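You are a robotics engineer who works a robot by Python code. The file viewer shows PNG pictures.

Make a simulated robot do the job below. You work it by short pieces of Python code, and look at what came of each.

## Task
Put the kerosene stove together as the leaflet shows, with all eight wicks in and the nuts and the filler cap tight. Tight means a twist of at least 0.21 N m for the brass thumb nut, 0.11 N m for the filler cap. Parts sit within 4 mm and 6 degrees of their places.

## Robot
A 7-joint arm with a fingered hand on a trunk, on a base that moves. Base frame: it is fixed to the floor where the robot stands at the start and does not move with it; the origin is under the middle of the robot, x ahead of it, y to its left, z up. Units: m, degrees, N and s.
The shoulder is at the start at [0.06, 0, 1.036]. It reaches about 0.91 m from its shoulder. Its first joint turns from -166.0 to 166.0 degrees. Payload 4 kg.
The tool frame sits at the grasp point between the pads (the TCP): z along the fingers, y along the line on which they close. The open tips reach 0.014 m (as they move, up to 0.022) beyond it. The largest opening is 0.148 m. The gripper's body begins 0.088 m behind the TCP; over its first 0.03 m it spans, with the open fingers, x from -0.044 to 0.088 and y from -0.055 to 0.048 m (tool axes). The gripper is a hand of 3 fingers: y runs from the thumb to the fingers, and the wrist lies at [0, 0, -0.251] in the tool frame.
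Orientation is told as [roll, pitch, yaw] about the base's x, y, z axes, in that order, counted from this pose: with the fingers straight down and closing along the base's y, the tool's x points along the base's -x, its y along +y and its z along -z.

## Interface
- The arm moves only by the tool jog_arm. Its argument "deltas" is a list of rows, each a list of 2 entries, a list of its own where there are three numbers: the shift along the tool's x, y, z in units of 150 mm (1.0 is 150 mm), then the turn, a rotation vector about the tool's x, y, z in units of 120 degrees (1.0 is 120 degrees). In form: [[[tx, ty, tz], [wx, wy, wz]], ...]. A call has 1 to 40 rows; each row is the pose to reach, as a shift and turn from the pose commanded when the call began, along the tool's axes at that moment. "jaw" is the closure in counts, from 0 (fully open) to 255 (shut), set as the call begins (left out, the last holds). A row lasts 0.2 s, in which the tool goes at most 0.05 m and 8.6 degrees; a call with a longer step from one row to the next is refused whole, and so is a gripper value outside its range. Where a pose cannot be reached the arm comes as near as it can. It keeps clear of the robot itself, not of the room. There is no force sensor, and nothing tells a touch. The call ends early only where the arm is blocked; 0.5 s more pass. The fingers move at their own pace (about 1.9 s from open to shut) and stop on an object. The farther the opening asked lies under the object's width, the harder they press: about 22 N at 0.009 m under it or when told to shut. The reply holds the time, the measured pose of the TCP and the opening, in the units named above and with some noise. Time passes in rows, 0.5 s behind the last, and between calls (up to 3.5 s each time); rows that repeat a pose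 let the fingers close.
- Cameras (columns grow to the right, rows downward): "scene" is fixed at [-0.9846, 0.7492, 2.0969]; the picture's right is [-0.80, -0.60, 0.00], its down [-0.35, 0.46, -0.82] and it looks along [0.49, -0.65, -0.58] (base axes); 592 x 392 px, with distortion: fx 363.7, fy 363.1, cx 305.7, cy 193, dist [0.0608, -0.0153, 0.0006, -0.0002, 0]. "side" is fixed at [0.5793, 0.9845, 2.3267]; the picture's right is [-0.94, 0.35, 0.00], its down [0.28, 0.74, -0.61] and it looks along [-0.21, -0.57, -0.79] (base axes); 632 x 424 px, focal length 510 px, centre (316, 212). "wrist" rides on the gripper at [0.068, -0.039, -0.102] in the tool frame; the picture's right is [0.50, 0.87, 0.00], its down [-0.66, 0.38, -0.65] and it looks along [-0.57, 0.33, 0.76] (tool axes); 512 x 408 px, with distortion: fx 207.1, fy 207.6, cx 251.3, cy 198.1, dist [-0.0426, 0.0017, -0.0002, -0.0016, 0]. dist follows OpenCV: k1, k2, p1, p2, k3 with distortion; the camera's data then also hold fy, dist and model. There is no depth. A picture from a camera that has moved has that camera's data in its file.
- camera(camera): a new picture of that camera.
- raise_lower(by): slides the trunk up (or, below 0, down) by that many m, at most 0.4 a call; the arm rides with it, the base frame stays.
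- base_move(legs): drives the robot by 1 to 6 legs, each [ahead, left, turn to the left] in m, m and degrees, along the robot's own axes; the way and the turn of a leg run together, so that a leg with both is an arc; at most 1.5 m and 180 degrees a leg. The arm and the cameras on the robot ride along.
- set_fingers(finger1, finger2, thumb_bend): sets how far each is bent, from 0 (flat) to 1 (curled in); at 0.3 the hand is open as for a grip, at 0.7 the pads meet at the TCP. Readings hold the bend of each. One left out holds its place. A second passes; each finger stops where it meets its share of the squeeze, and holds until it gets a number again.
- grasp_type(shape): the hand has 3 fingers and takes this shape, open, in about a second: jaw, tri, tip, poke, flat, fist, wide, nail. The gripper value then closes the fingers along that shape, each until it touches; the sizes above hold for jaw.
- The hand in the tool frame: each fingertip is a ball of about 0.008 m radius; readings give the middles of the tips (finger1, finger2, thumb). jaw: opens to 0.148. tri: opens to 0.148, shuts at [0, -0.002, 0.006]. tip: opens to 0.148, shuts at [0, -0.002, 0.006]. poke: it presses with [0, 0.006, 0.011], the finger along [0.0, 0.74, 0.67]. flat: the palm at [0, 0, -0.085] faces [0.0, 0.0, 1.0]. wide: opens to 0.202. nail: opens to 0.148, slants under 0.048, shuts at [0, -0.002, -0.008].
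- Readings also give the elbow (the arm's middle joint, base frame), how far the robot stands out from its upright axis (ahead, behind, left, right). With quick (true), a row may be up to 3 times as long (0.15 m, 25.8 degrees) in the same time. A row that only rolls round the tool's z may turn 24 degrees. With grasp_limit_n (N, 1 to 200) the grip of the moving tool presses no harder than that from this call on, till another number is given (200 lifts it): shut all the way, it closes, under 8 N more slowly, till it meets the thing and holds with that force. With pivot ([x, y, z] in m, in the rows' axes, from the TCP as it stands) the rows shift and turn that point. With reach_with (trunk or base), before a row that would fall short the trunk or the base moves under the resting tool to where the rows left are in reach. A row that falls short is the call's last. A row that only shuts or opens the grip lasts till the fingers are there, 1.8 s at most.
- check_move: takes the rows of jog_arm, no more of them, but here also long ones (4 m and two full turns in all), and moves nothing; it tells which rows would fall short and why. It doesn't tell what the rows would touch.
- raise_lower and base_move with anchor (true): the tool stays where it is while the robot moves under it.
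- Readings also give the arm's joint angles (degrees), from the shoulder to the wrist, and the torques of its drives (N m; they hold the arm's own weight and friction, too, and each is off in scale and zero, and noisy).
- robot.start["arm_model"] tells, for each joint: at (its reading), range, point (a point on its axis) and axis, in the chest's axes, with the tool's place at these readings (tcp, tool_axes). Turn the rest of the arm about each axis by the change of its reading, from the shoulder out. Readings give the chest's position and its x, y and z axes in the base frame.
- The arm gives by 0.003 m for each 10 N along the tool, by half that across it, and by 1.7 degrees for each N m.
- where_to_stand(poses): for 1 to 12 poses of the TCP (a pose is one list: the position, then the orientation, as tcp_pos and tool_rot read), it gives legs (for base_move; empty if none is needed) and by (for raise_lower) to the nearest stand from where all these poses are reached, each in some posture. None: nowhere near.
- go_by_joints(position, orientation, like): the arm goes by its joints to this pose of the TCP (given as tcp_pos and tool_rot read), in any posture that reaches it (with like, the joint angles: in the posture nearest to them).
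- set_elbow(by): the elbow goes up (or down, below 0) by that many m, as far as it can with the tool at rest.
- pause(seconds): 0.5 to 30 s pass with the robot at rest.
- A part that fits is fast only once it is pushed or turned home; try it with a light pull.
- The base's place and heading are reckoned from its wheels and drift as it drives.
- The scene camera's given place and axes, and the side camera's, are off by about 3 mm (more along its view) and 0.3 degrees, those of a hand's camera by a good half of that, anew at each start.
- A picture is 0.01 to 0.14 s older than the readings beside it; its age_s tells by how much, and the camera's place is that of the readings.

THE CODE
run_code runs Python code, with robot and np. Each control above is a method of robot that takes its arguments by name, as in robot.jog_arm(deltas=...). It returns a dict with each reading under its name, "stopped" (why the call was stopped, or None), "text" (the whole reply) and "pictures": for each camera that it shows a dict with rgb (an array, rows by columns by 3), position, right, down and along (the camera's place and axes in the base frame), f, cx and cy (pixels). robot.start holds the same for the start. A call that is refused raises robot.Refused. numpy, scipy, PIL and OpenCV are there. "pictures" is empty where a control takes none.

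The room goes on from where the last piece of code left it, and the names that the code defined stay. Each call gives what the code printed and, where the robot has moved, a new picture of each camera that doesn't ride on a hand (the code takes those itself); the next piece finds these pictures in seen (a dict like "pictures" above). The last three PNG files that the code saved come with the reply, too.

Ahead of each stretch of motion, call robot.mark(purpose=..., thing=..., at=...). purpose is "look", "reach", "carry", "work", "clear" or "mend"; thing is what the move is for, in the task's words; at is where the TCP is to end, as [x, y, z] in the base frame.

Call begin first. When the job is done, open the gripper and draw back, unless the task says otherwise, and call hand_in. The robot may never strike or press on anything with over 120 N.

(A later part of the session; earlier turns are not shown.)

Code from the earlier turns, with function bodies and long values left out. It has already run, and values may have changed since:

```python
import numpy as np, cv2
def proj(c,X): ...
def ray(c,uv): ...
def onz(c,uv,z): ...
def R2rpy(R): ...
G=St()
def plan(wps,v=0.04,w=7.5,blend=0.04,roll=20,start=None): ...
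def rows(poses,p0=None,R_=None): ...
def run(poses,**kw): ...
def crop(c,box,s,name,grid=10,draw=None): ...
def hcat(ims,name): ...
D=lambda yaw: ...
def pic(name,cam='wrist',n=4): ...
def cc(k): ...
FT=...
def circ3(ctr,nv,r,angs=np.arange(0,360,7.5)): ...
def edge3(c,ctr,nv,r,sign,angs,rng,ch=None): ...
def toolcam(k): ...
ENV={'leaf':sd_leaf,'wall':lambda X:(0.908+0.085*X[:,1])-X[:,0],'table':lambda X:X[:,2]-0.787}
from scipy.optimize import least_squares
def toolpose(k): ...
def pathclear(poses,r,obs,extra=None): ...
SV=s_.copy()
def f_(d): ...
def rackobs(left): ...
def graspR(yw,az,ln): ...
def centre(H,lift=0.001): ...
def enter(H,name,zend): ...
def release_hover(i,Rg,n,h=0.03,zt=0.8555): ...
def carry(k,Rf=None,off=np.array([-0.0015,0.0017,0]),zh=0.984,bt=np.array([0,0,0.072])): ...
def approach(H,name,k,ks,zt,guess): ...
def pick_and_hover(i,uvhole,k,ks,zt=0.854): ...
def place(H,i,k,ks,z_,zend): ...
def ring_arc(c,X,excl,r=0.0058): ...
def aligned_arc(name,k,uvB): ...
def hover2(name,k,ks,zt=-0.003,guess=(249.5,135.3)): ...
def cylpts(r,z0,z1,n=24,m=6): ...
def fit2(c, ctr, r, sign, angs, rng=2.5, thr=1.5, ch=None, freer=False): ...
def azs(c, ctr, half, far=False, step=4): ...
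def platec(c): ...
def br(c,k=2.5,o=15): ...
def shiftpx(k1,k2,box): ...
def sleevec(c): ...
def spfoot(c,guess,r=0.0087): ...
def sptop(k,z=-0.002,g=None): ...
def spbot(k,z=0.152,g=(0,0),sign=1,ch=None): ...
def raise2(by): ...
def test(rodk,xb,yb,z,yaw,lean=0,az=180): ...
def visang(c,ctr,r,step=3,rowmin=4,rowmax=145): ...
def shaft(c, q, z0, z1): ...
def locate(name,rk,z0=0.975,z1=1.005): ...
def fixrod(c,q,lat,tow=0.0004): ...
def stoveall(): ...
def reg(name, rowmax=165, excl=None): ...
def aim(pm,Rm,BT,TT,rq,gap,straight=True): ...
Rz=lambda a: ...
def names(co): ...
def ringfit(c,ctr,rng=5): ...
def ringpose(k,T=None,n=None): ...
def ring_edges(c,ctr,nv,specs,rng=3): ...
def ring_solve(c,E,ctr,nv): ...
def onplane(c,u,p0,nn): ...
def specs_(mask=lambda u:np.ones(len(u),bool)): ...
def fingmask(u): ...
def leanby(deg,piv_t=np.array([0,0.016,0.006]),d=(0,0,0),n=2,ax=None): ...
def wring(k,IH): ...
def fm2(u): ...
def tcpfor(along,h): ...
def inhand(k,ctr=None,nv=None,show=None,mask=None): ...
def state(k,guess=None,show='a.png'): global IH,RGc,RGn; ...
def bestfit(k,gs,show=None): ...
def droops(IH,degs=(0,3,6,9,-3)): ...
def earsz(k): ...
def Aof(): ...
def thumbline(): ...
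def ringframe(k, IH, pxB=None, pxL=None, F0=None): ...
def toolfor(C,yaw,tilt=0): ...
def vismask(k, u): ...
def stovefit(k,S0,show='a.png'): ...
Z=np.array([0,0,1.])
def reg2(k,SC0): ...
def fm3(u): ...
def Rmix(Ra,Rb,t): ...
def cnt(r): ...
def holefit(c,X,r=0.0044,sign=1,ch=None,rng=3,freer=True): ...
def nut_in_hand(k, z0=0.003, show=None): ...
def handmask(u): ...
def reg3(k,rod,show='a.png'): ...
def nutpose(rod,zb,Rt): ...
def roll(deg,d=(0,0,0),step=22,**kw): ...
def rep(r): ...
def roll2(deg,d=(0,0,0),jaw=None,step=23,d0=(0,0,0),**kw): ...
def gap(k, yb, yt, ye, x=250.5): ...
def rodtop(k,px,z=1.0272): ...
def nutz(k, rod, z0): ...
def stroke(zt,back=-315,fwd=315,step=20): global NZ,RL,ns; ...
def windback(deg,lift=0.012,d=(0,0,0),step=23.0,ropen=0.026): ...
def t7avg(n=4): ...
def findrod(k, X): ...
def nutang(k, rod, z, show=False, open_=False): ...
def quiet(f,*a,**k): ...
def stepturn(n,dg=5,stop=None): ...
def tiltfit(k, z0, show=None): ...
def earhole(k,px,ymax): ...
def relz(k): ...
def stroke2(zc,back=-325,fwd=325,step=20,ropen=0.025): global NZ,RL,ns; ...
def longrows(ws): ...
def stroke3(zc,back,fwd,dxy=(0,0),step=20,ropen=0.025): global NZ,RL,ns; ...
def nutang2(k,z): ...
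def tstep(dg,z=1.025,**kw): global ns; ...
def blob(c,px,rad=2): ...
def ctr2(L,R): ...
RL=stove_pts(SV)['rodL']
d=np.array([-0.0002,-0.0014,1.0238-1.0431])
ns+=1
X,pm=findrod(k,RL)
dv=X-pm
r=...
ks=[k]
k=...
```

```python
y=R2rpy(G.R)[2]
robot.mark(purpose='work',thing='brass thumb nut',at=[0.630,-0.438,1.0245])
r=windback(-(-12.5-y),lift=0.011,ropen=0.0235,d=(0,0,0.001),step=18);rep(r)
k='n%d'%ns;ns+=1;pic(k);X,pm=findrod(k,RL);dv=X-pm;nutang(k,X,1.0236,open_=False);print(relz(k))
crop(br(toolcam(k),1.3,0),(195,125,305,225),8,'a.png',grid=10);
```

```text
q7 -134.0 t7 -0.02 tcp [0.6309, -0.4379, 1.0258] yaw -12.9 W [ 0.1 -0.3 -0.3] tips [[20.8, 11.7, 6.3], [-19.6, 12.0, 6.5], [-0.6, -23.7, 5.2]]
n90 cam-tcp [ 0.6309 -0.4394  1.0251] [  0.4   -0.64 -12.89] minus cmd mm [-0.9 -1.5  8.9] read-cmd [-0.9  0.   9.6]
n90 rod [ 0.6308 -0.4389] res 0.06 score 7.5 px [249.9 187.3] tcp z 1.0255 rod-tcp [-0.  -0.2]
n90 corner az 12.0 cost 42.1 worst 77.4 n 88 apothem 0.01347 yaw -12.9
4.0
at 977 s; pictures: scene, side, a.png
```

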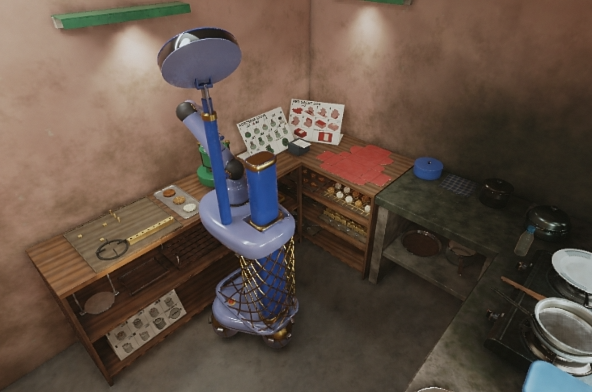

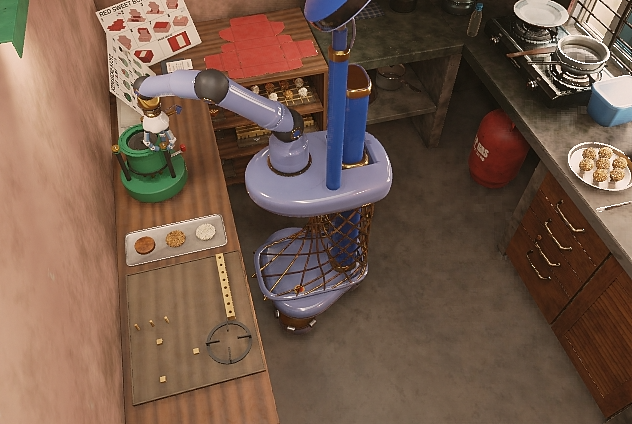

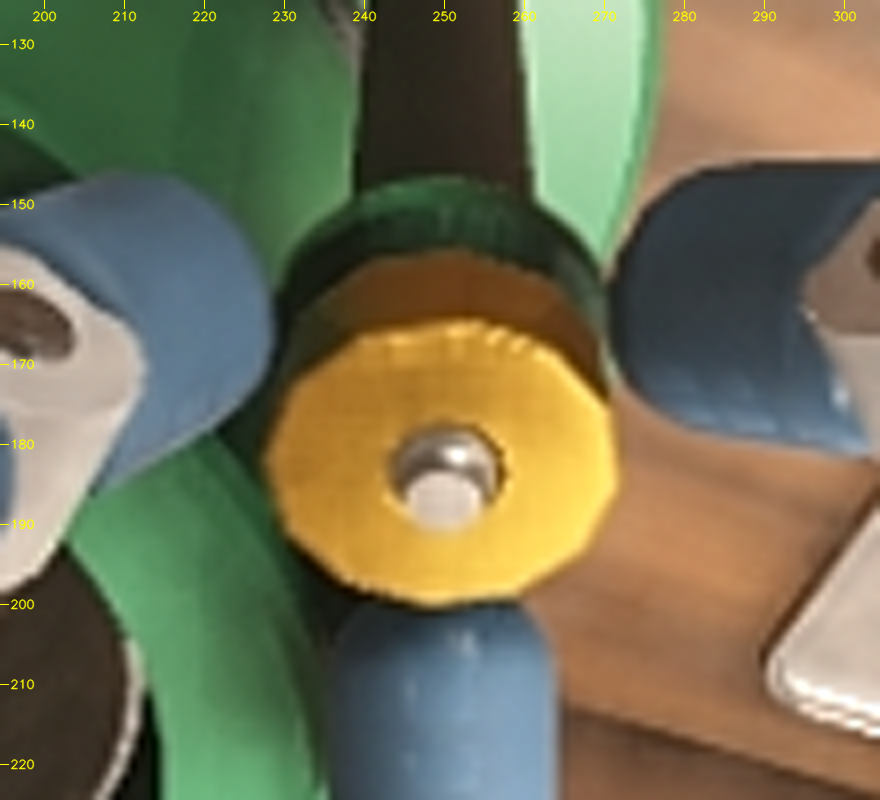

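```python
r=roll2(-6,d=(0,0,-0.0007),step=8)
r=run([(G.p.copy(),G.R.copy())],jaw=cnt(0.012),grasp_limit_n=15);rep(r)
HP=(250,184.5);k='n%d'%ns;ns+=1;quiet(pic,k);nutang2(k,1.0236);ks=[k]
def bad():
    T=np.array(G.last['fingertips']);return np.linalg.norm(T[:,:2],axis=1).min()<0.0125 or T[:,2].min()<0.0025
for dg in (8,7.5,7.5,6):
    if bad(): break
    t,k=tstep(dg,z=1.0236);ks.append(k)
    if t>0.23: break
hcat([crop(br(toolcam(q),1.1,0),(222,148,282,212),6,None,grid=10) for q in ks],'a.png')
```

```text
q7 -139.7 t7 -0.07 tcp [0.6302, -0.4369, 1.0225] yaw -6.9 W [ 1.5 -0.7  1. ] tips [[12.6, 7.8, 4.5], [-11.6, 7.1, 5.5], [0.2, -15.0, 4.7]]
nut-tcp [-0.3 -1.1  0.3]
n91 corner az 12.0 cost 44.1 worst 78.4 n 88 apothem 0.01333 yaw -7.0
n92 yaw -14.6 t7 -0.04 phase 12.0 tips [[13.9, 6.9, 5.7], [-10.7, 9.2, 5.3], [0.2, -15.0, 4.7]] W [-1.2 -0.6 -1.2] z 1.0225
n93 yaw -22.3 t7 0.07 phase 11.0 tips [[15.0, 5.4, 5.5], [-8.7, 8.3, 4.2], [0.2, -15.0, 4.7]] W [-1.7 -1.2 -0.8] z 1.0234
at 980 s; pictures: scene, side, a.png
```

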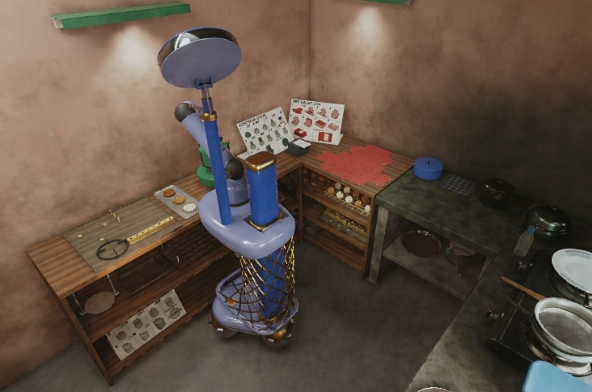

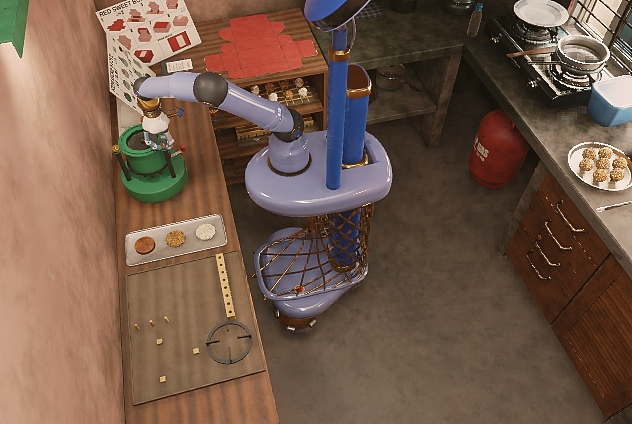

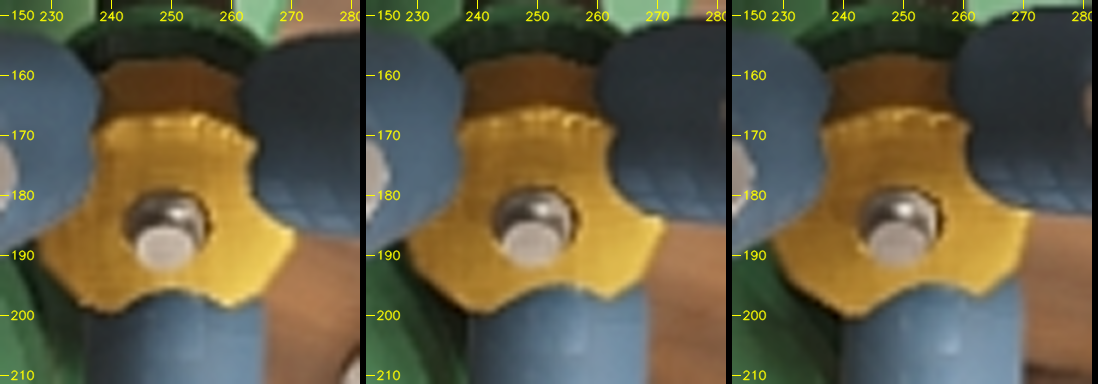

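```python
def bad():
    T=np.array(G.last['fingertips']);return np.linalg.norm(T[:,:2],axis=1).min()<0.0100 or T[:,2].min()<0.002
ks=[k];HP=(249,184.5)
for dg in (6,6,6):
    if bad(): break
    t,k=tstep(dg,z=1.0236);ks.append(k)
    if t>0.23: break
hcat([crop(br(toolcam(q),1.1,0),(222,148,282,212),7,None,grid=10) for q in ks],'a.png')
```

```text
n94 yaw -28.1 t7 0.14 phase 11.0 tips [[15.0, 5.4, 5.5], [-8.7, 8.3, 4.2], [0.2, -15.0, 4.7]] W [-0.8 -0.7 -0. ] z 1.0234
n95 yaw -34.0 t7 0.18 phase 9.0 tips [[13.9, 6.3, 5.4], [-8.7, 8.3, 4.2], [0.2, -15.0, 4.7]] W [-2.2 -1.8 -0.2] z 1.0235
n96 yaw -39.8 t7 0.25 phase 5.0 tips [[13.2, 6.1, 5.1], [-8.6, 8.8, 4.7], [0.2, -16.9, 5.3]] W [-2.8 -1.5  0.6] z 1.0235
at 982 s; pictures: scene, side, a.png
```

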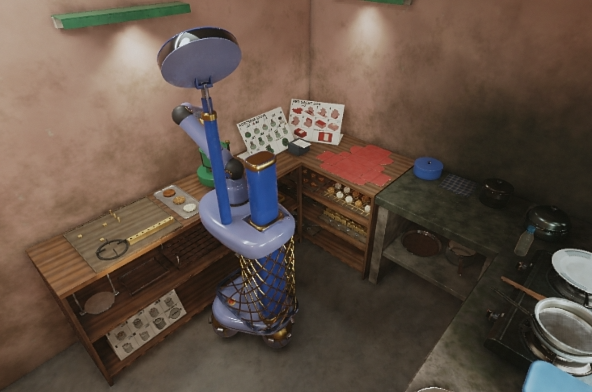

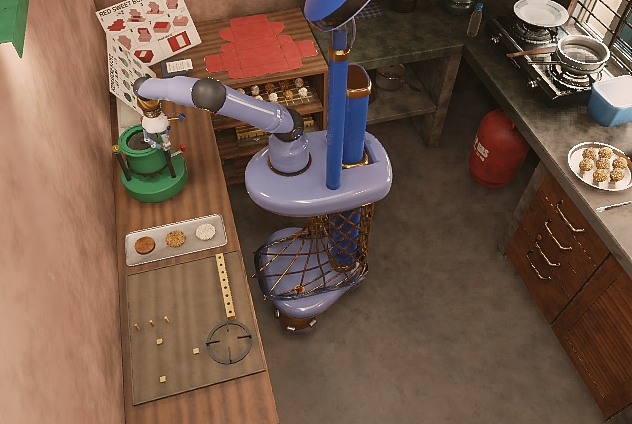

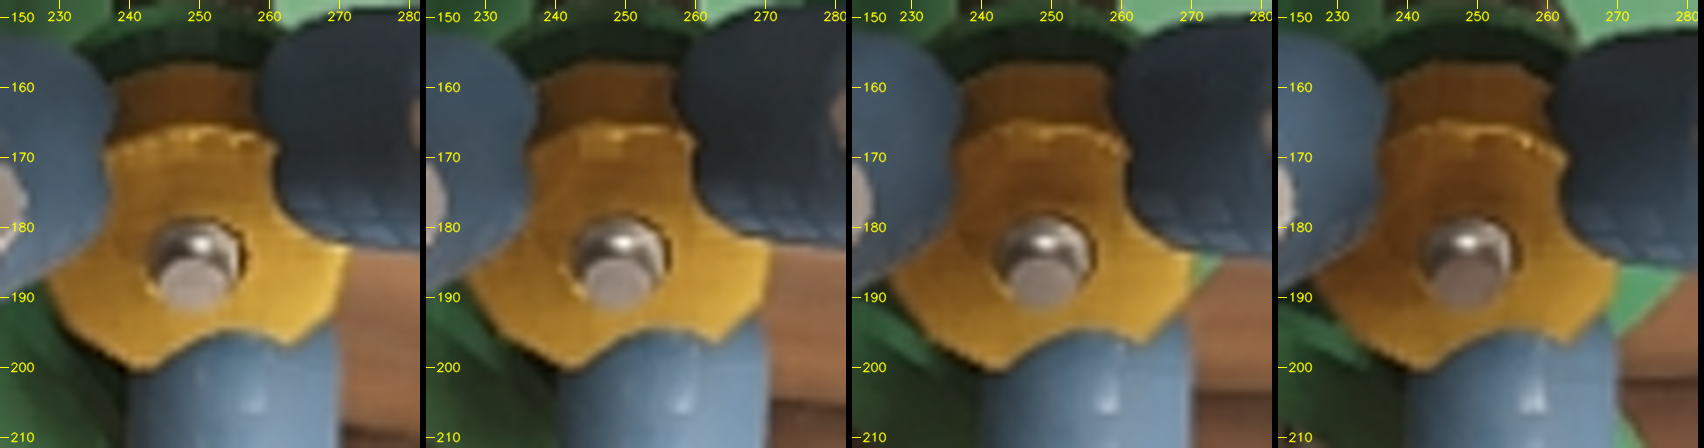

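```python
t7avg(1)
RB=np.array([0.7932,-0.4840,1.0280])
p=G.p.copy()
robot.mark(purpose='mend',thing='brass thumb nut',at=[0.793,-0.484,1.043])
wps=[(p+[0,0,0.028],G.R.copy()),(np.array([0.72,-0.462,1.055]),D(-24)),(np.array([0.7945,-0.483,1.045]),D(-8.5)),(np.array([0.7945,-0.483,1.0335]),D(-8.5))]
ps=plan(wps,v=[0.014,0.035,0.035,0.012],blend=[0.008,0.04,0.008]);print(pathclear(ps,0.0235,{'wall':ENV['wall']}))
r=run(ps,jaw=cnt(0.0232));rep(r)
k='n%d'%ns;ns+=1;pic(k);X,pm=findrod(k,RB);nutang(k,X,X[2]-0.0037,open_=False)
crop(br(cc(k),1.5,0),(195,115,305,215),8,'a.png',grid=10,draw=[(circ3(X-[0,0,0.0037],Z,0.0135),)]);
```

```text
t7 [0.27] mean 0.27 W [-2.82 -1.67  0.35  0.03 -0.03 -0.33] tips [[13.2, 6.1, 5.1], [-8.6, 8.8, 4.7], [0.2, -16.9, 5.3]] q7 -111.1 yaw -39.8
(15.2, 'wall', 'f2-p', array([ 0.794, -0.483,  1.039]))
q7 -120.6 t7 -0.08 tcp [0.7927, -0.4835, 1.0427] yaw -8.8 W [-0.5  0.2  4.7] tips [[19.9, 10.9, 6.1], [-19.5, 11.5, 6.3], [0.4, -22.4, 5.6]]
n97 cam-tcp [ 0.7921 -0.4852  1.0427] [ 0.35 -0.52 -8.73] minus cmd mm [-2.4 -2.2  9.2] read-cmd [-1.8 -0.5  9.2]
n97 rod [ 0.7928 -0.4833] res 0.13 score 7.5 px [251.4 173.1] tcp z 1.0427 rod-tcp [0.4 1. ]
n97 corner az 25.0 cost 25.6 worst 71.2 n 88 apothem 0.01316 yaw -8.8
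at 985 s; pictures: scene, side, a.png
```

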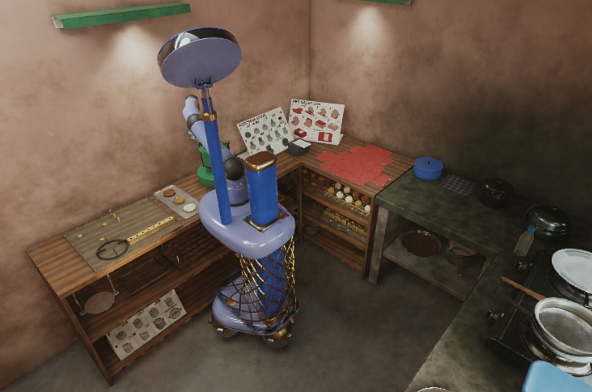

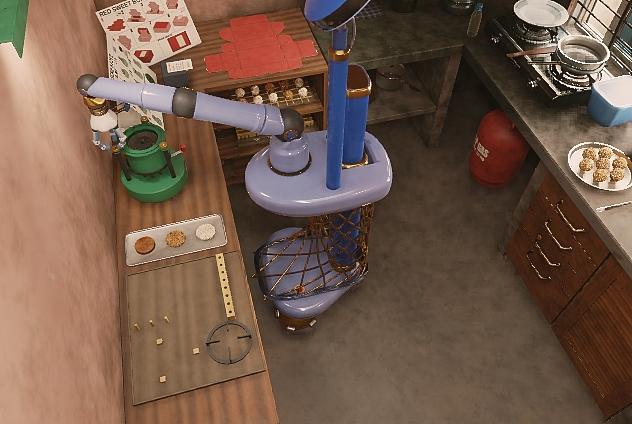

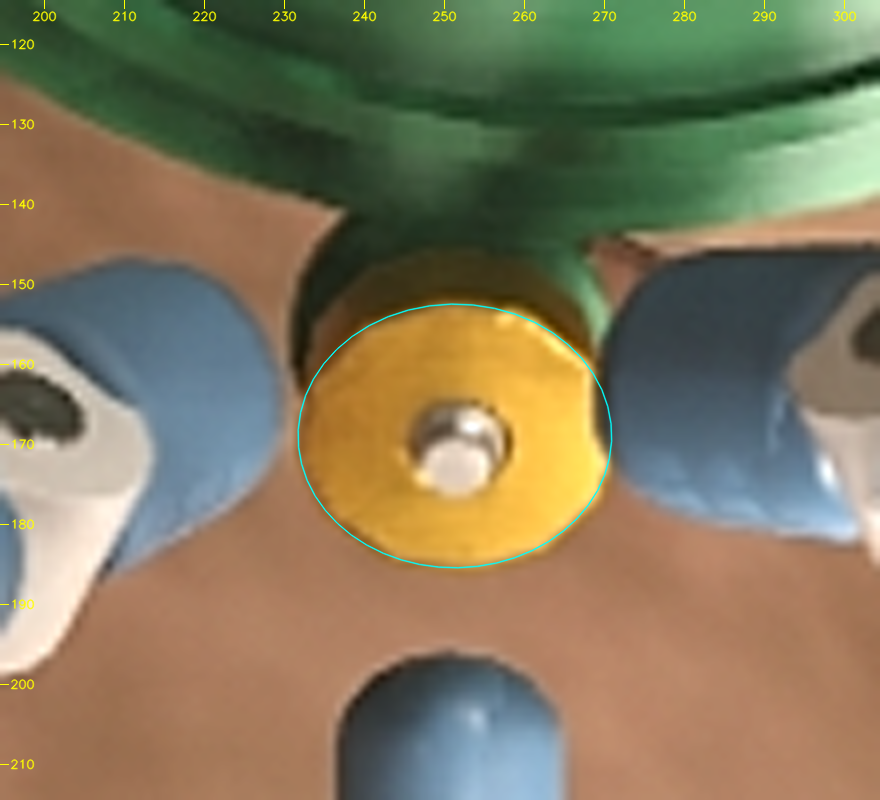

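```python
robot.mark(purpose='work',thing='brass thumb nut',at=[0.793,-0.4835,1.0245])
d=np.array([0.0002,0.0008,1.0243-1.0427])
r=run([(G.p+d*[1,1,0.5],G.R.copy()),(G.p+d,G.R.copy())]);rep(r)
k='n%d'%ns;ns+=1;pic(k);X,pm=findrod(k,RB);dv=X-pm
if np.linalg.norm(dv[:2])<0.002:
    r=run([(G.p.copy(),G.R.copy())],jaw=cnt(0.012));rep(r)
    HP=(250.5,185);ks=[k]
    for dg in (8,7.5,7,6):
        if bad(): break
        t,k=tstep(dg,z=1.0243);ks.append(k)
        if t>0.25: break
    hcat([crop(br(toolcam(q),1.3,0),(222,148,282,212),6,None,grid=10) for q in ks],'a.png')
```

```text
q7 -121.3 t7 -0.04 tcp [0.7939, -0.4839, 1.0242] yaw -8.8 W [-1.  -0.1  4.7] tips [[19.9, 10.9, 6.1], [-19.5, 11.5, 6.3], [0.4, -22.4, 5.6]]
n98 cam-tcp [ 0.7931 -0.483   1.0238] [ 0.34 -0.54 -8.82] minus cmd mm [-1.6 -0.8  8.7] read-cmd [-0.8 -1.7  9.1]
n98 rod [ 0.7939 -0.4834] res 0.15 score 5.8 px [250.  190.4] tcp z 1.024 rod-tcp [0.4 0.1]
q7 -121.3 t7 -0.1 tcp [0.7938, -0.4827, 1.0245] yaw -8.8 W [-2.2 -1.8  7.9] tips [[15.7, 8.7, 5.2], [-17.3, 8.7, 4.0], [0.7, -18.3, 4.1]]
n99 yaw -16.9 t7 -0.05 phase 28.0 tips [[17.4, 8.1, 5.4], [-14.9, 10.7, 4.1], [0.7, -18.3, 4.1]] W [-2.6 -2.1  8.7] z 1.0246
n100 yaw -24.2 t7 -0.03 phase 25.0 tips [[16.7, 7.2, 4.6], [-14.1, 11.5, 5.0], [-0.5, -17.5, 3.8]] W [ 0.3 -1.5  8.1] z 1.0243
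n101 yaw -31.1 t7 0.05 phase 24.0 tips [[16.4, 5.8, 4.7], [-14.1, 11.5, 5.0], [-0.5, -17.5, 3.8]] W [ 1.2 -2.   8.5] z 1.0244
n102 yaw -37.1 t7 0.15 phase 23.0 tips [[16.4, 5.8, 4.7], [-15.2, 11.3, 4.2], [-0.3, -16.7, 3.7]] W [ 2.4 -2.9  6.9] z 1.0242
at 990 s; pictures: scene, side, a.png
```

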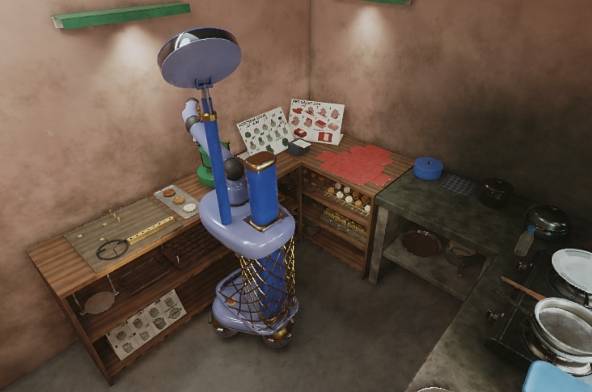

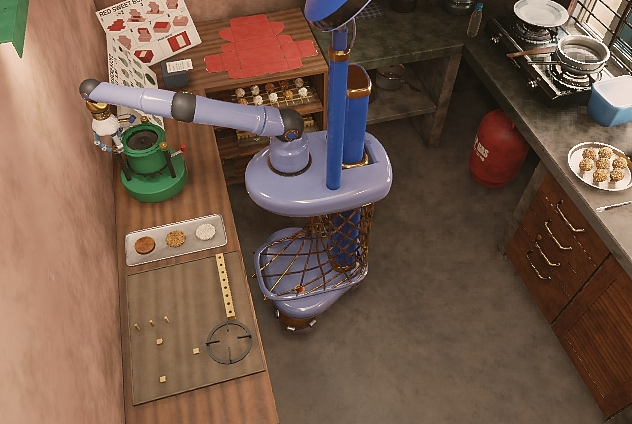

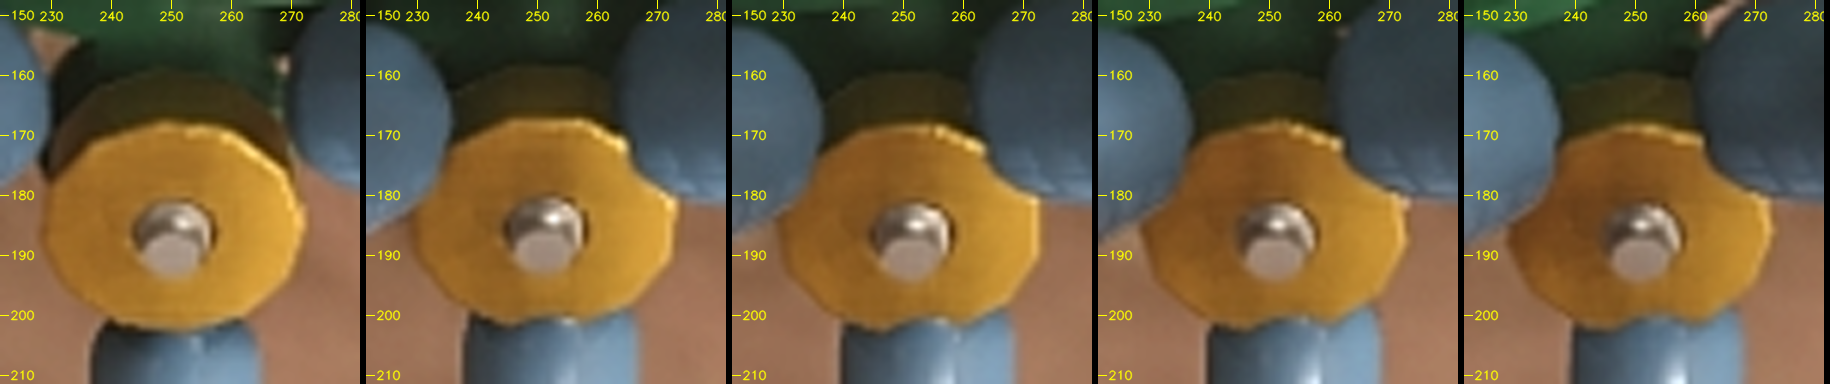

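```python
ks=[k]
for dg in (5,4):
    if bad(): break
    t,k=tstep(dg,z=1.0243);ks.append(k)
    if t>0.27 or t<0.1: break
hcat([crop(br(toolcam(q),1.4,0),(222,148,282,212),9,None,grid=10) for q in ks],'a.png')
```

```text
n103 yaw -41.8 t7 0.23 phase 23.0 tips [[16.4, 5.8, 4.7], [-15.2, 11.3, 4.2], [-0.3, -16.7, 3.7]] W [ 2.5 -3.1  6.5] z 1.0243
n104 yaw -45.6 t7 0.21 phase 20.0 tips [[16.4, 5.8, 4.7], [-16.1, 11.0, 4.6], [-0.3, -17.5, 4.3]] W [ 2.2 -3.4  6. ] z 1.0244
at 991 s; pictures: scene, side, a.png
```

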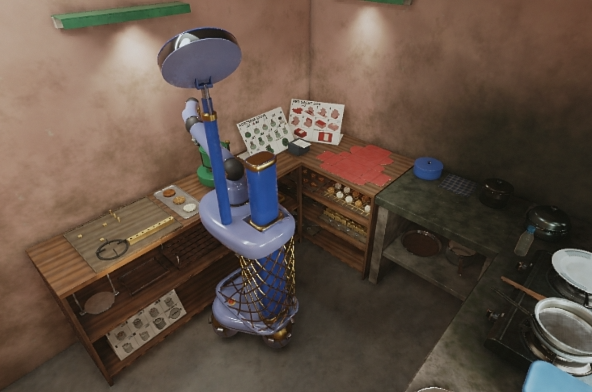

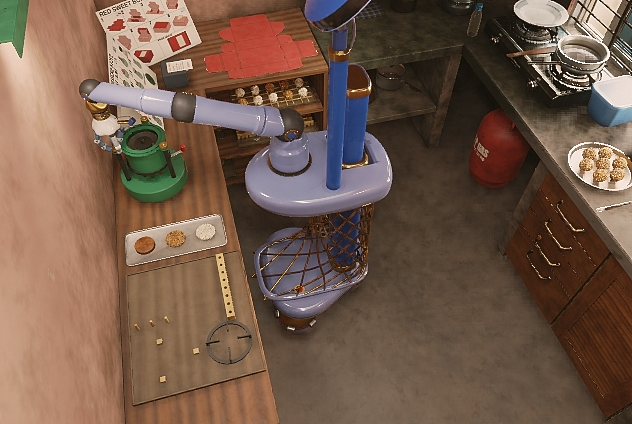

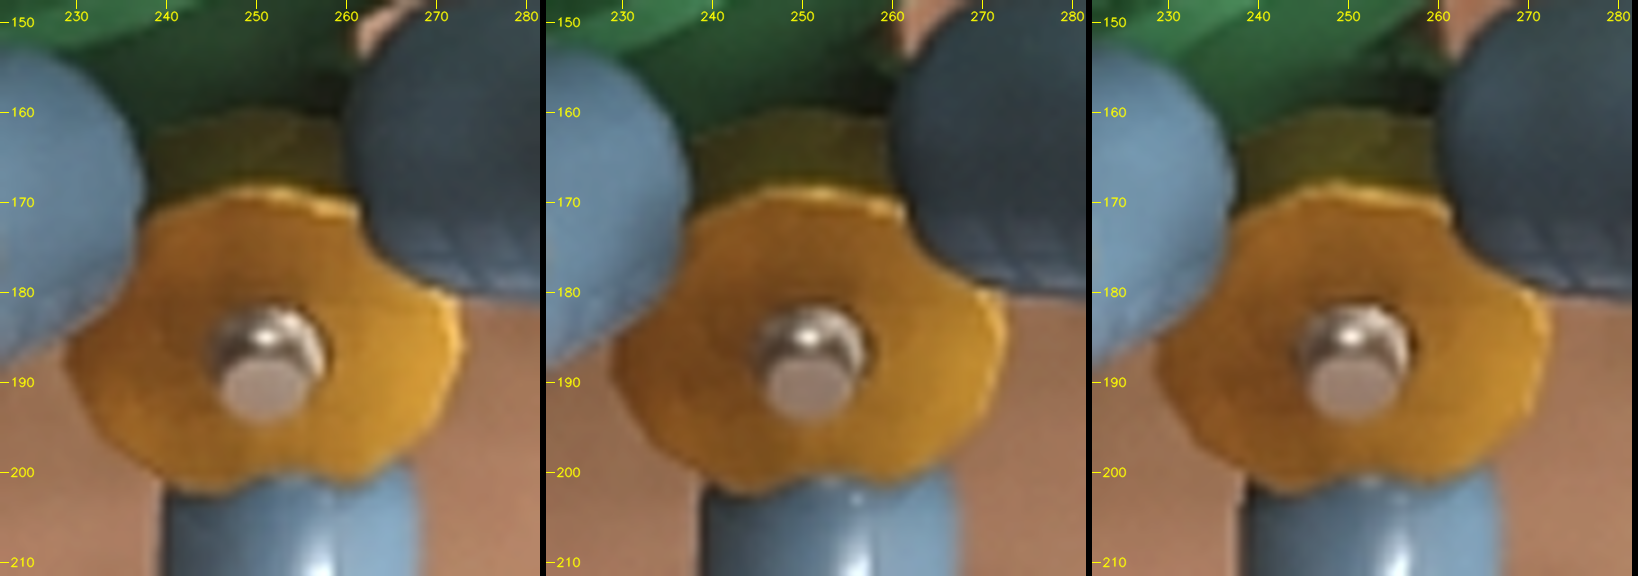

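```python
print(FT['f'][::3].round(4));print(FT['t'][::3].round(4))
S0=np.array([0.598,0.2625,0.794]);best=[]
for k,c in G.pics.items():
    if 'tool' not in c: continue
    try:
        u=proj(c,S0)[0];d=S0-c['position']
        if d@np.array(c['along'])>0.02 and 20<u[0]<490 and 20<u[1]<330: best.append((round(np.linalg.norm(d),3),k,u.round(0).tolist(),c['read']['robot x, y, heading']))
    except Exception as e: pass
for b in sorted(best)[:25]: print(b)
hcat([crop(br(cc(q),1.5,0),(270,0,512,200),3.8,None,grid=20) for q in ('m1','m2')],'a.png')
```

```text
[[ 0.008   0.041  -0.044   0.026  -0.0125]
 [ 0.05    0.0638 -0.0518  0.0609 -0.0171]]
[[ 0.008   0.042  -0.0445  0.019  -0.0185]
 [ 0.05    0.0654 -0.0529  0.0542 -0.0208]]
(np.float64(0.162), 'm3', [487.0, 58.0], [0.1588, -0.2341, -5.2])
(np.float64(0.164), 'm2', [477.0, 58.0], [0.1587, -0.2341, -5.2])
(np.float64(0.194), 'm1', [426.0, 51.0], [0.1588, -0.2341, -5.2])
(np.float64(0.196), 'w7b', [356.0, 113.0], [0.1431, -0.27, -4.9])
(np.float64(0.196), 'w7c', [356.0, 113.0], [0.1431, -0.27, -4.9])
(np.float64(0.205), 'w6b', [394.0, 91.0], [0.1431, -0.27, -4.9])
(np.float64(0.22), 'w5b', [440.0, 72.0], [0.1431, -0.27, -4.9])
(np.float64(0.228), 'w7a', [344.0, 92.0], [0.1431, -0.27, -4.9])
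(np.float64(0.256), 'w4b', [451.0, 136.0], [0.1431, -0.27, -4.9])
(np.float64(0.257), 'w4c', [451.0, 135.0], [0.1431, -0.27, -4.9])
(np.float64(0.268), 'c1', [319.0, 69.0], [0.1409, -0.2723, -4.9])
(np.float64(0.277), 'w4a', [430.0, 125.0], [0.1431, -0.27, -4.9])
(np.float64(0.278), 'w7d', [323.0, 85.0], [0.1431, -0.27, -4.9])
(np.float64(0.313), 'u11', [267.0, 325.0], [0.1846, 0.0847, -5.5])
(np.float64(0.314), 'u8', [264.0, 313.0], [0.1846, 0.0847, -5.5])
(np.float64(0.315), 'u12', [267.0, 319.0], [0.1846, 0.0847, -5.5])
(np.float64(0.315), 'u13', [267.0, 318.0], [0.1846, 0.0848, -5.5])
(np.float64(0.315), 'u9', [266.0, 316.0], [0.1846, 0.0847, -5.5])
(np.float64(0.318), 'u10', [269.0, 316.0], [0.1847, 0.0849, -5.5])
(np.float64(0.325), 'u22', [280.0, 326.0], [0.1846, 0.0848, -5.5])
(np.float64(0.325), 'u23', [279.0, 327.0], [0.1847, 0.0848, -5.5])
(np.float64(0.325), 'u24', [279.0, 327.0], [0.1847, 0.0848, -5.5])
(np.float64(0.325), 'u28', [279.0, 321.0], [0.1846, 0.0848, -5.5])
(np.float64(0.325), 'u6', [262.0, 290.0], [0.1847, 0.0852, -5.5])
(np.float64(0.325), 'u7', [262.0, 290.0], [0.1847, 0.0852, -5.5])
at 991 s; pictures: a.png
```

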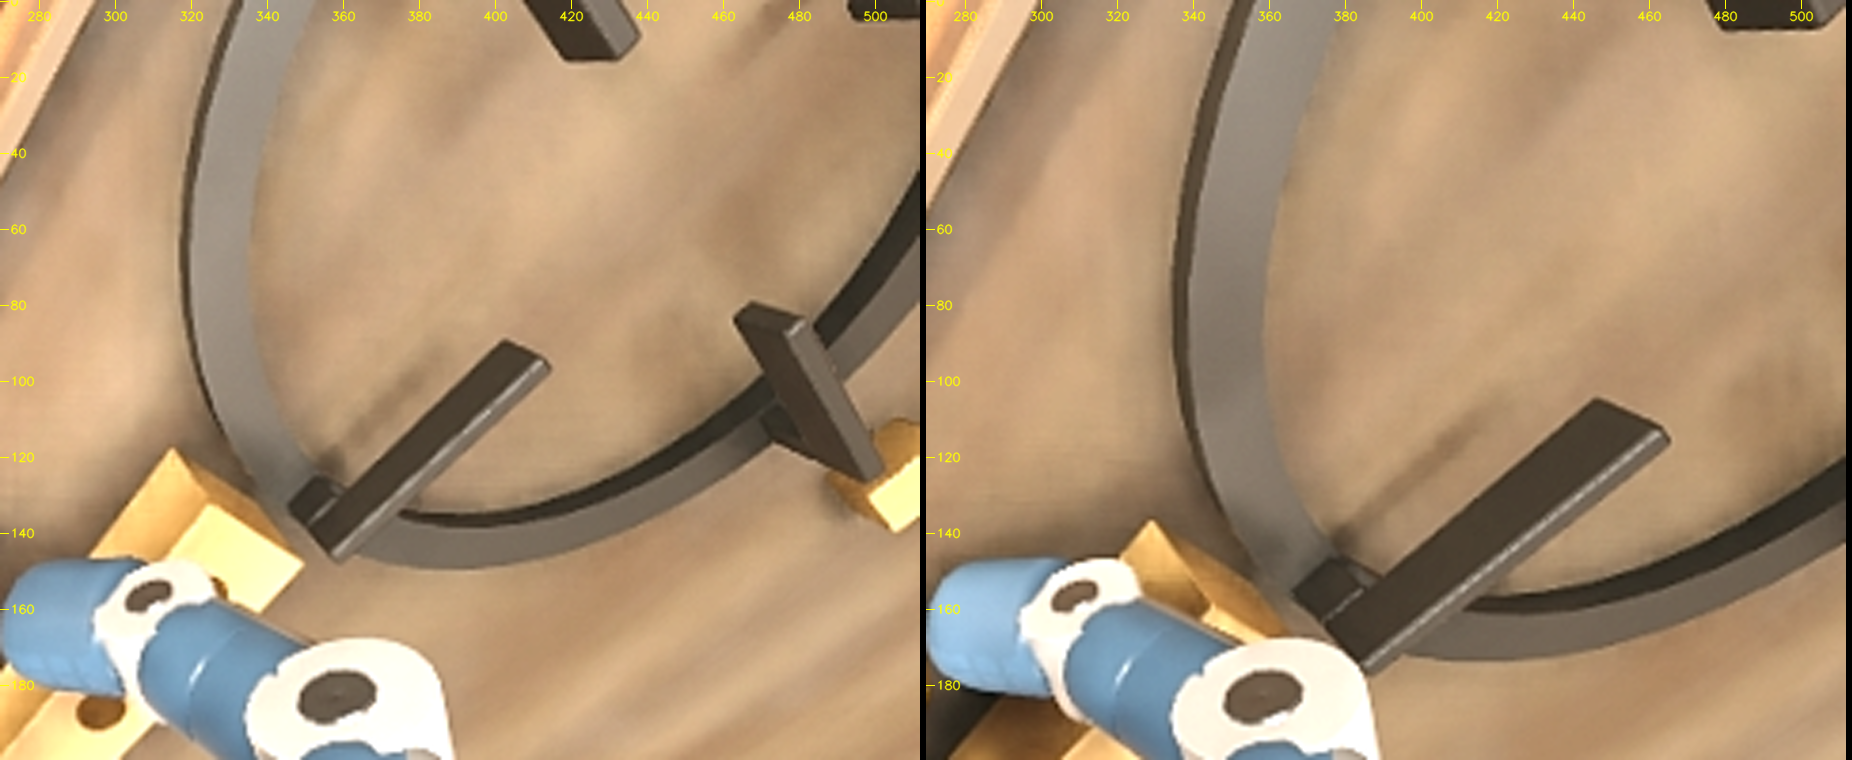

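```python
c1,c2=cc('m1'),cc('m2')
def tr(a,b):
    A=np.zeros((3,3));B=np.zeros(3)
    for c,u in ((c1,a),(c2,b)):
        v=ray(c,u)[0];v=v/np.linalg.norm(v);M=np.eye(3)-np.outer(v,v);A+=M;B+=M@c['position']
    return np.linalg.solve(A,B)
for nm,a,b in (('in bottom',(402,89.3),(446,104.5)),('in top near',(412,94),(462,112)),('in top far',(414.7,96.3),(465.3,115.5)),('out top',(356,145.5),(384.5,174.5)),('out bottom',(351,138.5),(375.5,164)),('post base out',(345.7,133.5),(366.3,155.5)),('post base in',(353.5,125),(377.5,146))):
    print(nm,tr(a,b).round(4))
for c in (c1,c2):
    A_=np.arange(0,360,2.)
    for r_,sg in ((0.0715,0),(0.061,0)):
        u=proj(c,circ3(S0,Z,r_,A_));v=(u[:,1]>3)&(u[:,0]<508)&(u[:,1]<175)
        if r_>0.07: v&=(A_>275)
        else: v&=(A_<255)&(A_>180)
        print(r_,v.sum(),end=' ')
    print()
for nm,px,z in (('in top',(413.3,95.2),0.817),('out top',(357,146.5),0.817),('E in top',(478.5,84),0.817),('E out top',(500,125),0.817),('W in top',(435,12),0.817)): print(nm,onz(c1,px,z).round(4))
for px in ((320,60),(322,30),(323,90),(330,112),(385,149.5),(420,147),(450,137),(500,97)): print(px,onz(c1,px,0.794).round(4))
```

```text
in bottom [0.5949 0.2386 0.8041]
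in top near [0.5957 0.2386 0.814 ]
in top far [0.5975 0.2382 0.8153]
out top [0.5866 0.1964 0.8162]
out bottom [0.5879 0.1964 0.8038]
post base out [0.5917 0.1947 0.7877]
post base in [0.5903 0.2037 0.7913]
0.0715 42 0.061 35 
0.0715 26 0.061 33 
in top [0.5948 0.2379 0.817 ]
out top [0.5871 0.196  0.817 ]
E in top [0.6271 0.2619 0.817 ]
E out top [0.6696 0.2544 0.817 ]
W in top [0.5714 0.2709 0.817 ]
(320, 60) [0.5388 0.2275 0.794 ]
(322, 30) [0.5306 0.2409 0.794 ]
(323, 90) [0.5515 0.2138 0.794 ]
(330, 112) [0.5655 0.2038 0.794 ]
(385, 149.5) [0.6283 0.1996 0.794 ]
(420, 147) [0.6546 0.2148 0.794 ]
(450, 137) [0.6706 0.2327 0.794 ]
(500, 97) [0.6764 0.2717 0.794 ]
at 991 s; pictures: none, as the robot has not moved
```

```python
p=G.p.copy();y0=R2rpy(G.R)[2]
w1=[(p+[0,0,0.03],G.R.copy()),(np.array([0.73,-0.40,1.085]),D(y0-6))]
Rg=graspR(-99.5,-10,3)
w2=[(np.array([0.65,-0.05,1.04]),D(-78)),(np.array([0.58,0.262,0.92]),Rg),(np.array([0.5765,0.268,0.852]),Rg)]
ps1=plan(w1,v=[0.015,0.04],blend=0.015);ps2=plan(w2,v=[0.045,0.045,0.025],blend=[0.08,0.04],start=w1[-1])
t=robot.check_move(deltas=rows(ps1+ps2+[(np.array([0.5765,0.268,0.81]),Rg),(np.array([0.5765,0.268,0.798]),Rg)]))['text'];print(len(ps1),len(ps2),t[:300])
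if t.startswith('every'):
    robot.mark(purpose='clear',thing='brass thumb nut',at=[0.73,-0.40,1.09])
    r=run(ps1,jaw=cnt(0.0208));rep(r);k='n%d'%ns;ns+=1;pic(k);kk=k
    robot.mark(purpose='reach',thing='pan support',at=[0.581,0.270,0.862])
    r=run(ps2,jaw=cnt(0.065));rep(r);pic('q1')
    crop(br(cc('q1'),1.4,0),(0,0,512,408),3,'a.png',grid=20);crop(br(cc(kk),1.3,0),(0,0,512,408),2.5,'b.png',grid=20)
```

```text
6 20 every row is in reach
fingertips at the last pose, as now bent (base frame): [[0.593, 0.285, 0.804], [0.592, 0.252, 0.803], [0.566, 0.273, 0.806]]
q7 -82.2 t7 -0.08 tcp [0.7282, -0.4015, 1.0938] yaw -52.4 W [-0.3 -0.4  2.1] tips [[18.1, 9.5, 6.1], [-18.3, 10.0, 5.8], [-0.4, -19.4, 6.0]]
n105 cam-tcp [ 0.7272 -0.4014  1.0933] [  0.62  -0.17 -52.36] minus cmd mm [-2.8 -1.4  8.3] read-cmd [-1.8 -1.5  8.8]
q7 40.5 t7 -0.11 tcp [0.5828, 0.2695, 0.8625] yaw -100.0 W [ 0.2 -1.   6.2] tips [[56.1, 32.9, 6.4], [-56.5, 33.0, 6.0], [0.1, -65.2, 6.2]]
q1 cam-tcp [0.5816 0.2681 0.8626] [  -2.45    0.34 -100.02] minus cmd mm [ 5.1  0.1 10.6] read-cmd [ 6.3  1.5 10.5]
at 998 s; pictures: scene, side, a.png, b.png
```

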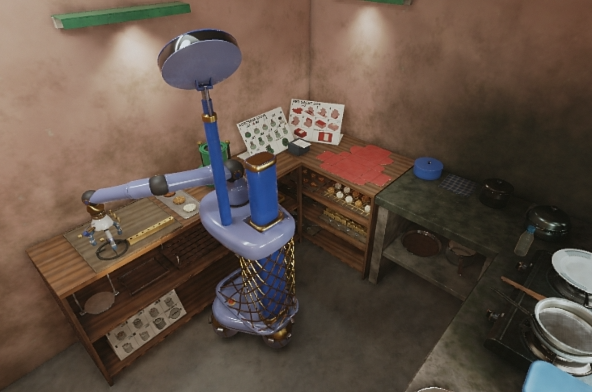

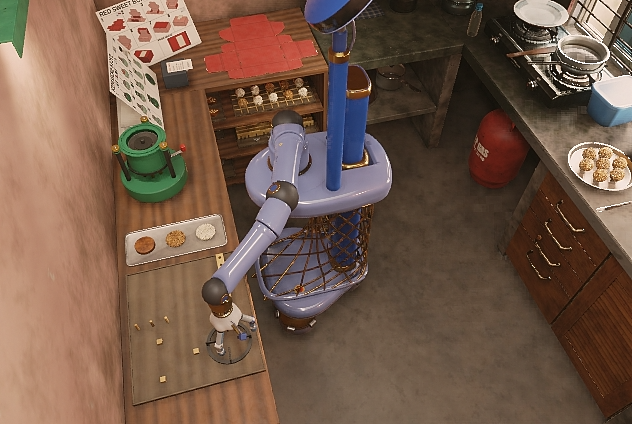

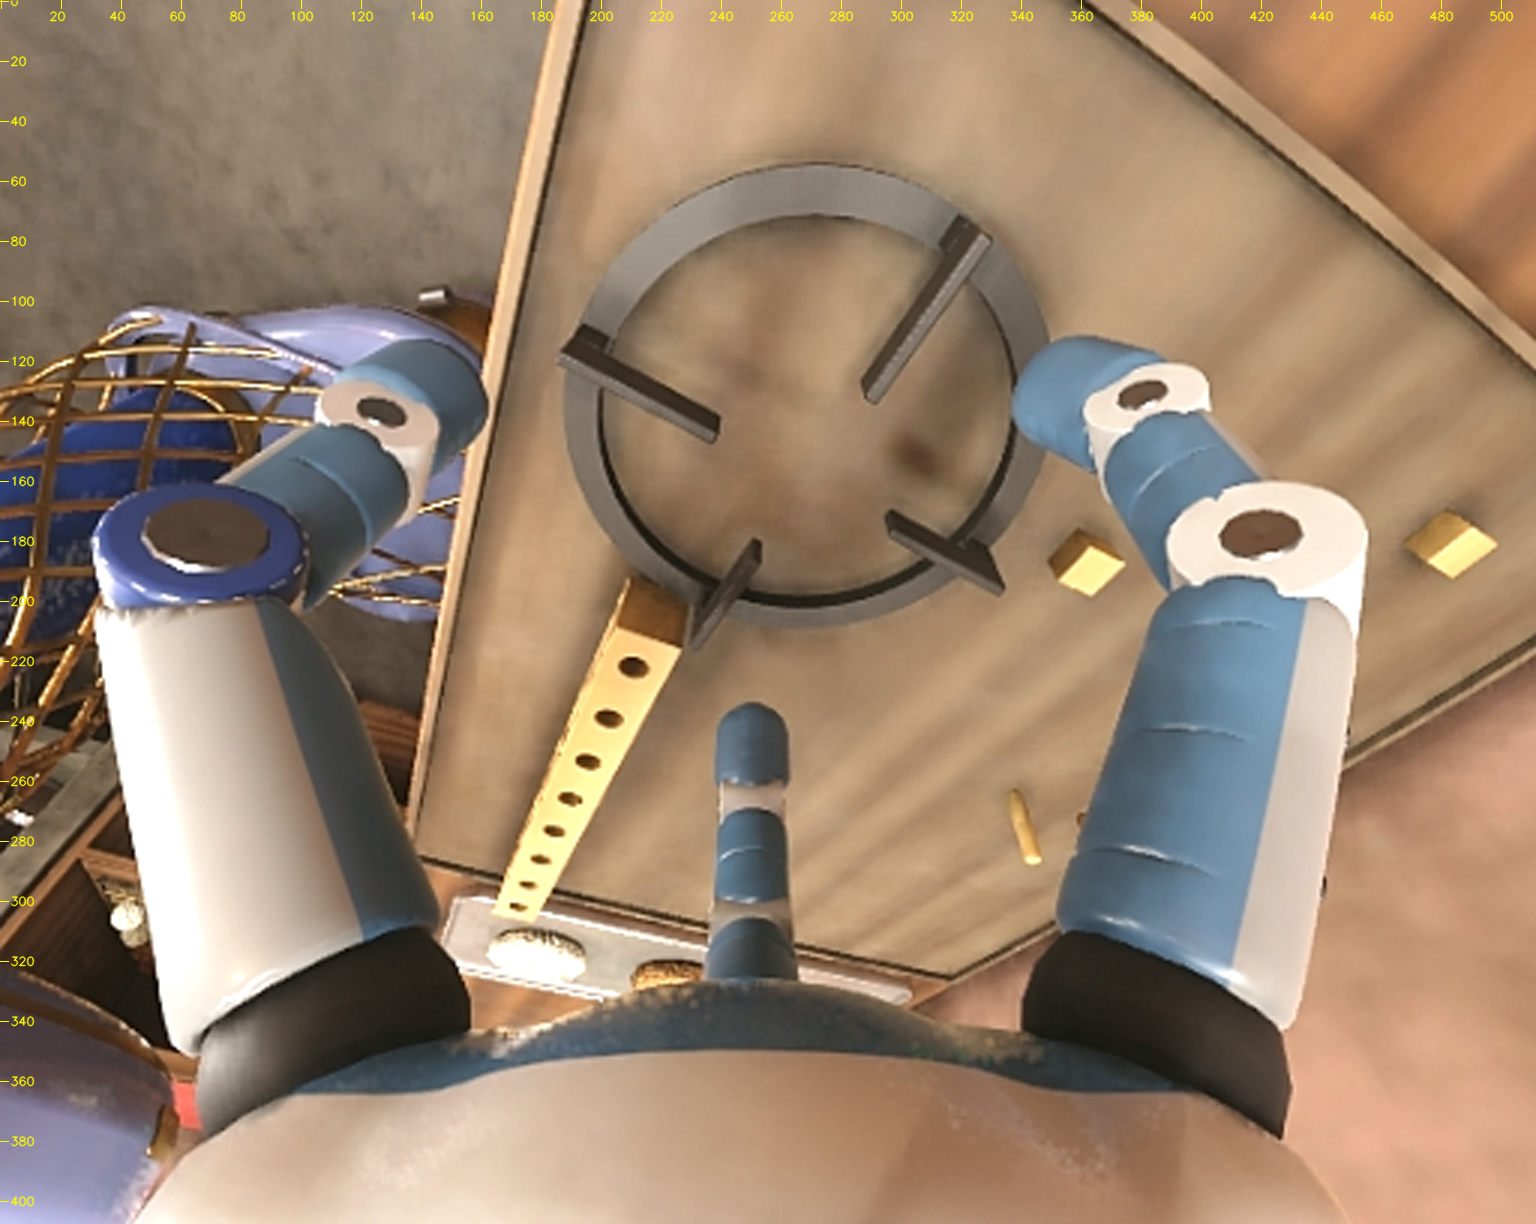

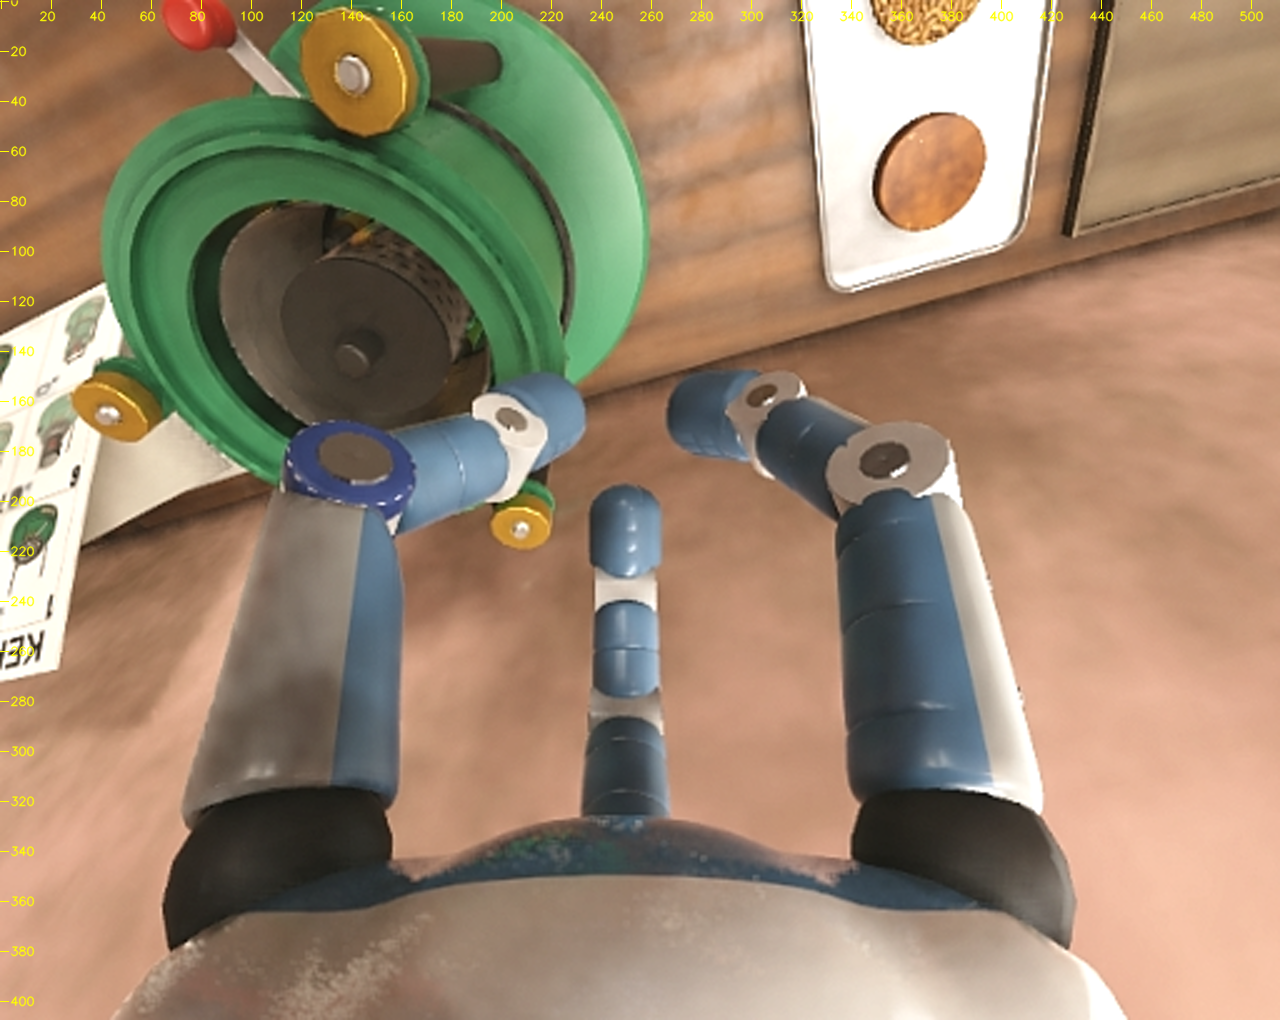

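```python
c=cc(kk)
def nutang3(c,px,z=1.0238):
    X=onz(c,px,z);ca=np.degrees(np.arctan2(*(c['position']-X)[1::-1]))
    A_=np.arange(0,360,2.);u1,g1=edge3(c,X,Z,0.0133,-1,A_,1.8,[0.5,1,-1.2]);P=np.atleast_2d(onz(c,u1,z))[:,:2][g1>6];best=[]
    for t0 in np.arange(0,30,1.):
        def f(y):
            d=P-y[:2];th=np.degrees(np.arctan2(d[:,1],d[:,0]));return (np.linalg.norm(d,axis=1)*np.cos(np.radians((th-t0)%30-15))-y[2])/1e-4
        s=least_squares(f,[X[0],X[1],0.013],loss='cauchy',x_scale=1e-3);best.append((s.cost,t0,s.x))
    b=min(best,key=lambda x:x[0]);print('phase',b[1],round(b[0],1),round(max(x[0] for x in best),1),b[2].round(4));return b[2]
NL=nutang3(c,(141,27.5));NR=nutang3(c,(44.5,163.3));NBk=nutang3(c,(208.5,209))
print('stove centre by nuts',(NL+NR+NBk)[:2]/3,[np.degrees(np.arctan2(*((q-(NL+NR+NBk)/3)[1::-1]))).round(1) for q in (NBk,NL,NR)])
c=cc('q1');pm,Rm=toolpose('q1')
S0=np.array([0.6005,0.2665,0.794]);A_=np.arange(0,360,2.);rel=(A_+10+45)%90-45;v=np.abs(rel)>12
for z in (0.792,0.794):
    S0[2]=z
    so=fit2(c,S0,0.0725,1,A_[v&((A_>60)&(A_<250)|(A_>275)&(A_<345))],rng=4,thr=4,ch=[1,0,-1],freer=True)
    si=fit2(c,S0,0.061,-1,A_[v&(A_>40)&(A_<170)],rng=4,thr=4,ch=[1,0,-1],freer=True);print(z,so[:4],si[:4])
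hcat([crop(br(c,2,0),(180,95,250,160),9,None,grid=10),crop(br(c,2,0),(275,60,340,145),9,None,grid=10)],'a.png')
crop(br(c,2,0),(220,160,345,225),12,'b.png',grid=10);
```

```text
phase 2.0 98.4 170.8 [ 0.6308 -0.4379  0.0133]
phase 0.0 172.0 175.8 [ 0.674  -0.5998  0.0131]
phase 20.0 93.9 134.5 [ 0.7932 -0.4814  0.0134]
stove centre by nuts [ 0.6993 -0.5064] [np.float64(14.9), np.float64(135.0), np.float64(-105.2)]
0.792 (array([0.5986, 0.2639, 0.792 ]), np.float64(0.0733663989745123), 98, np.float64(0.16)) (array([0.5977, 0.2647, 0.792 ]), np.float64(0.06169155388027753), 30, np.float64(0.17))
0.794 (array([0.5981, 0.2647, 0.794 ]), np.float64(0.07254101396860768), 98, np.float64(0.16)) (array([0.5973, 0.2656, 0.794 ]), np.float64(0.061013430776919314), 28, np.float64(0.24))
at 998 s; pictures: a.png, b.png
```

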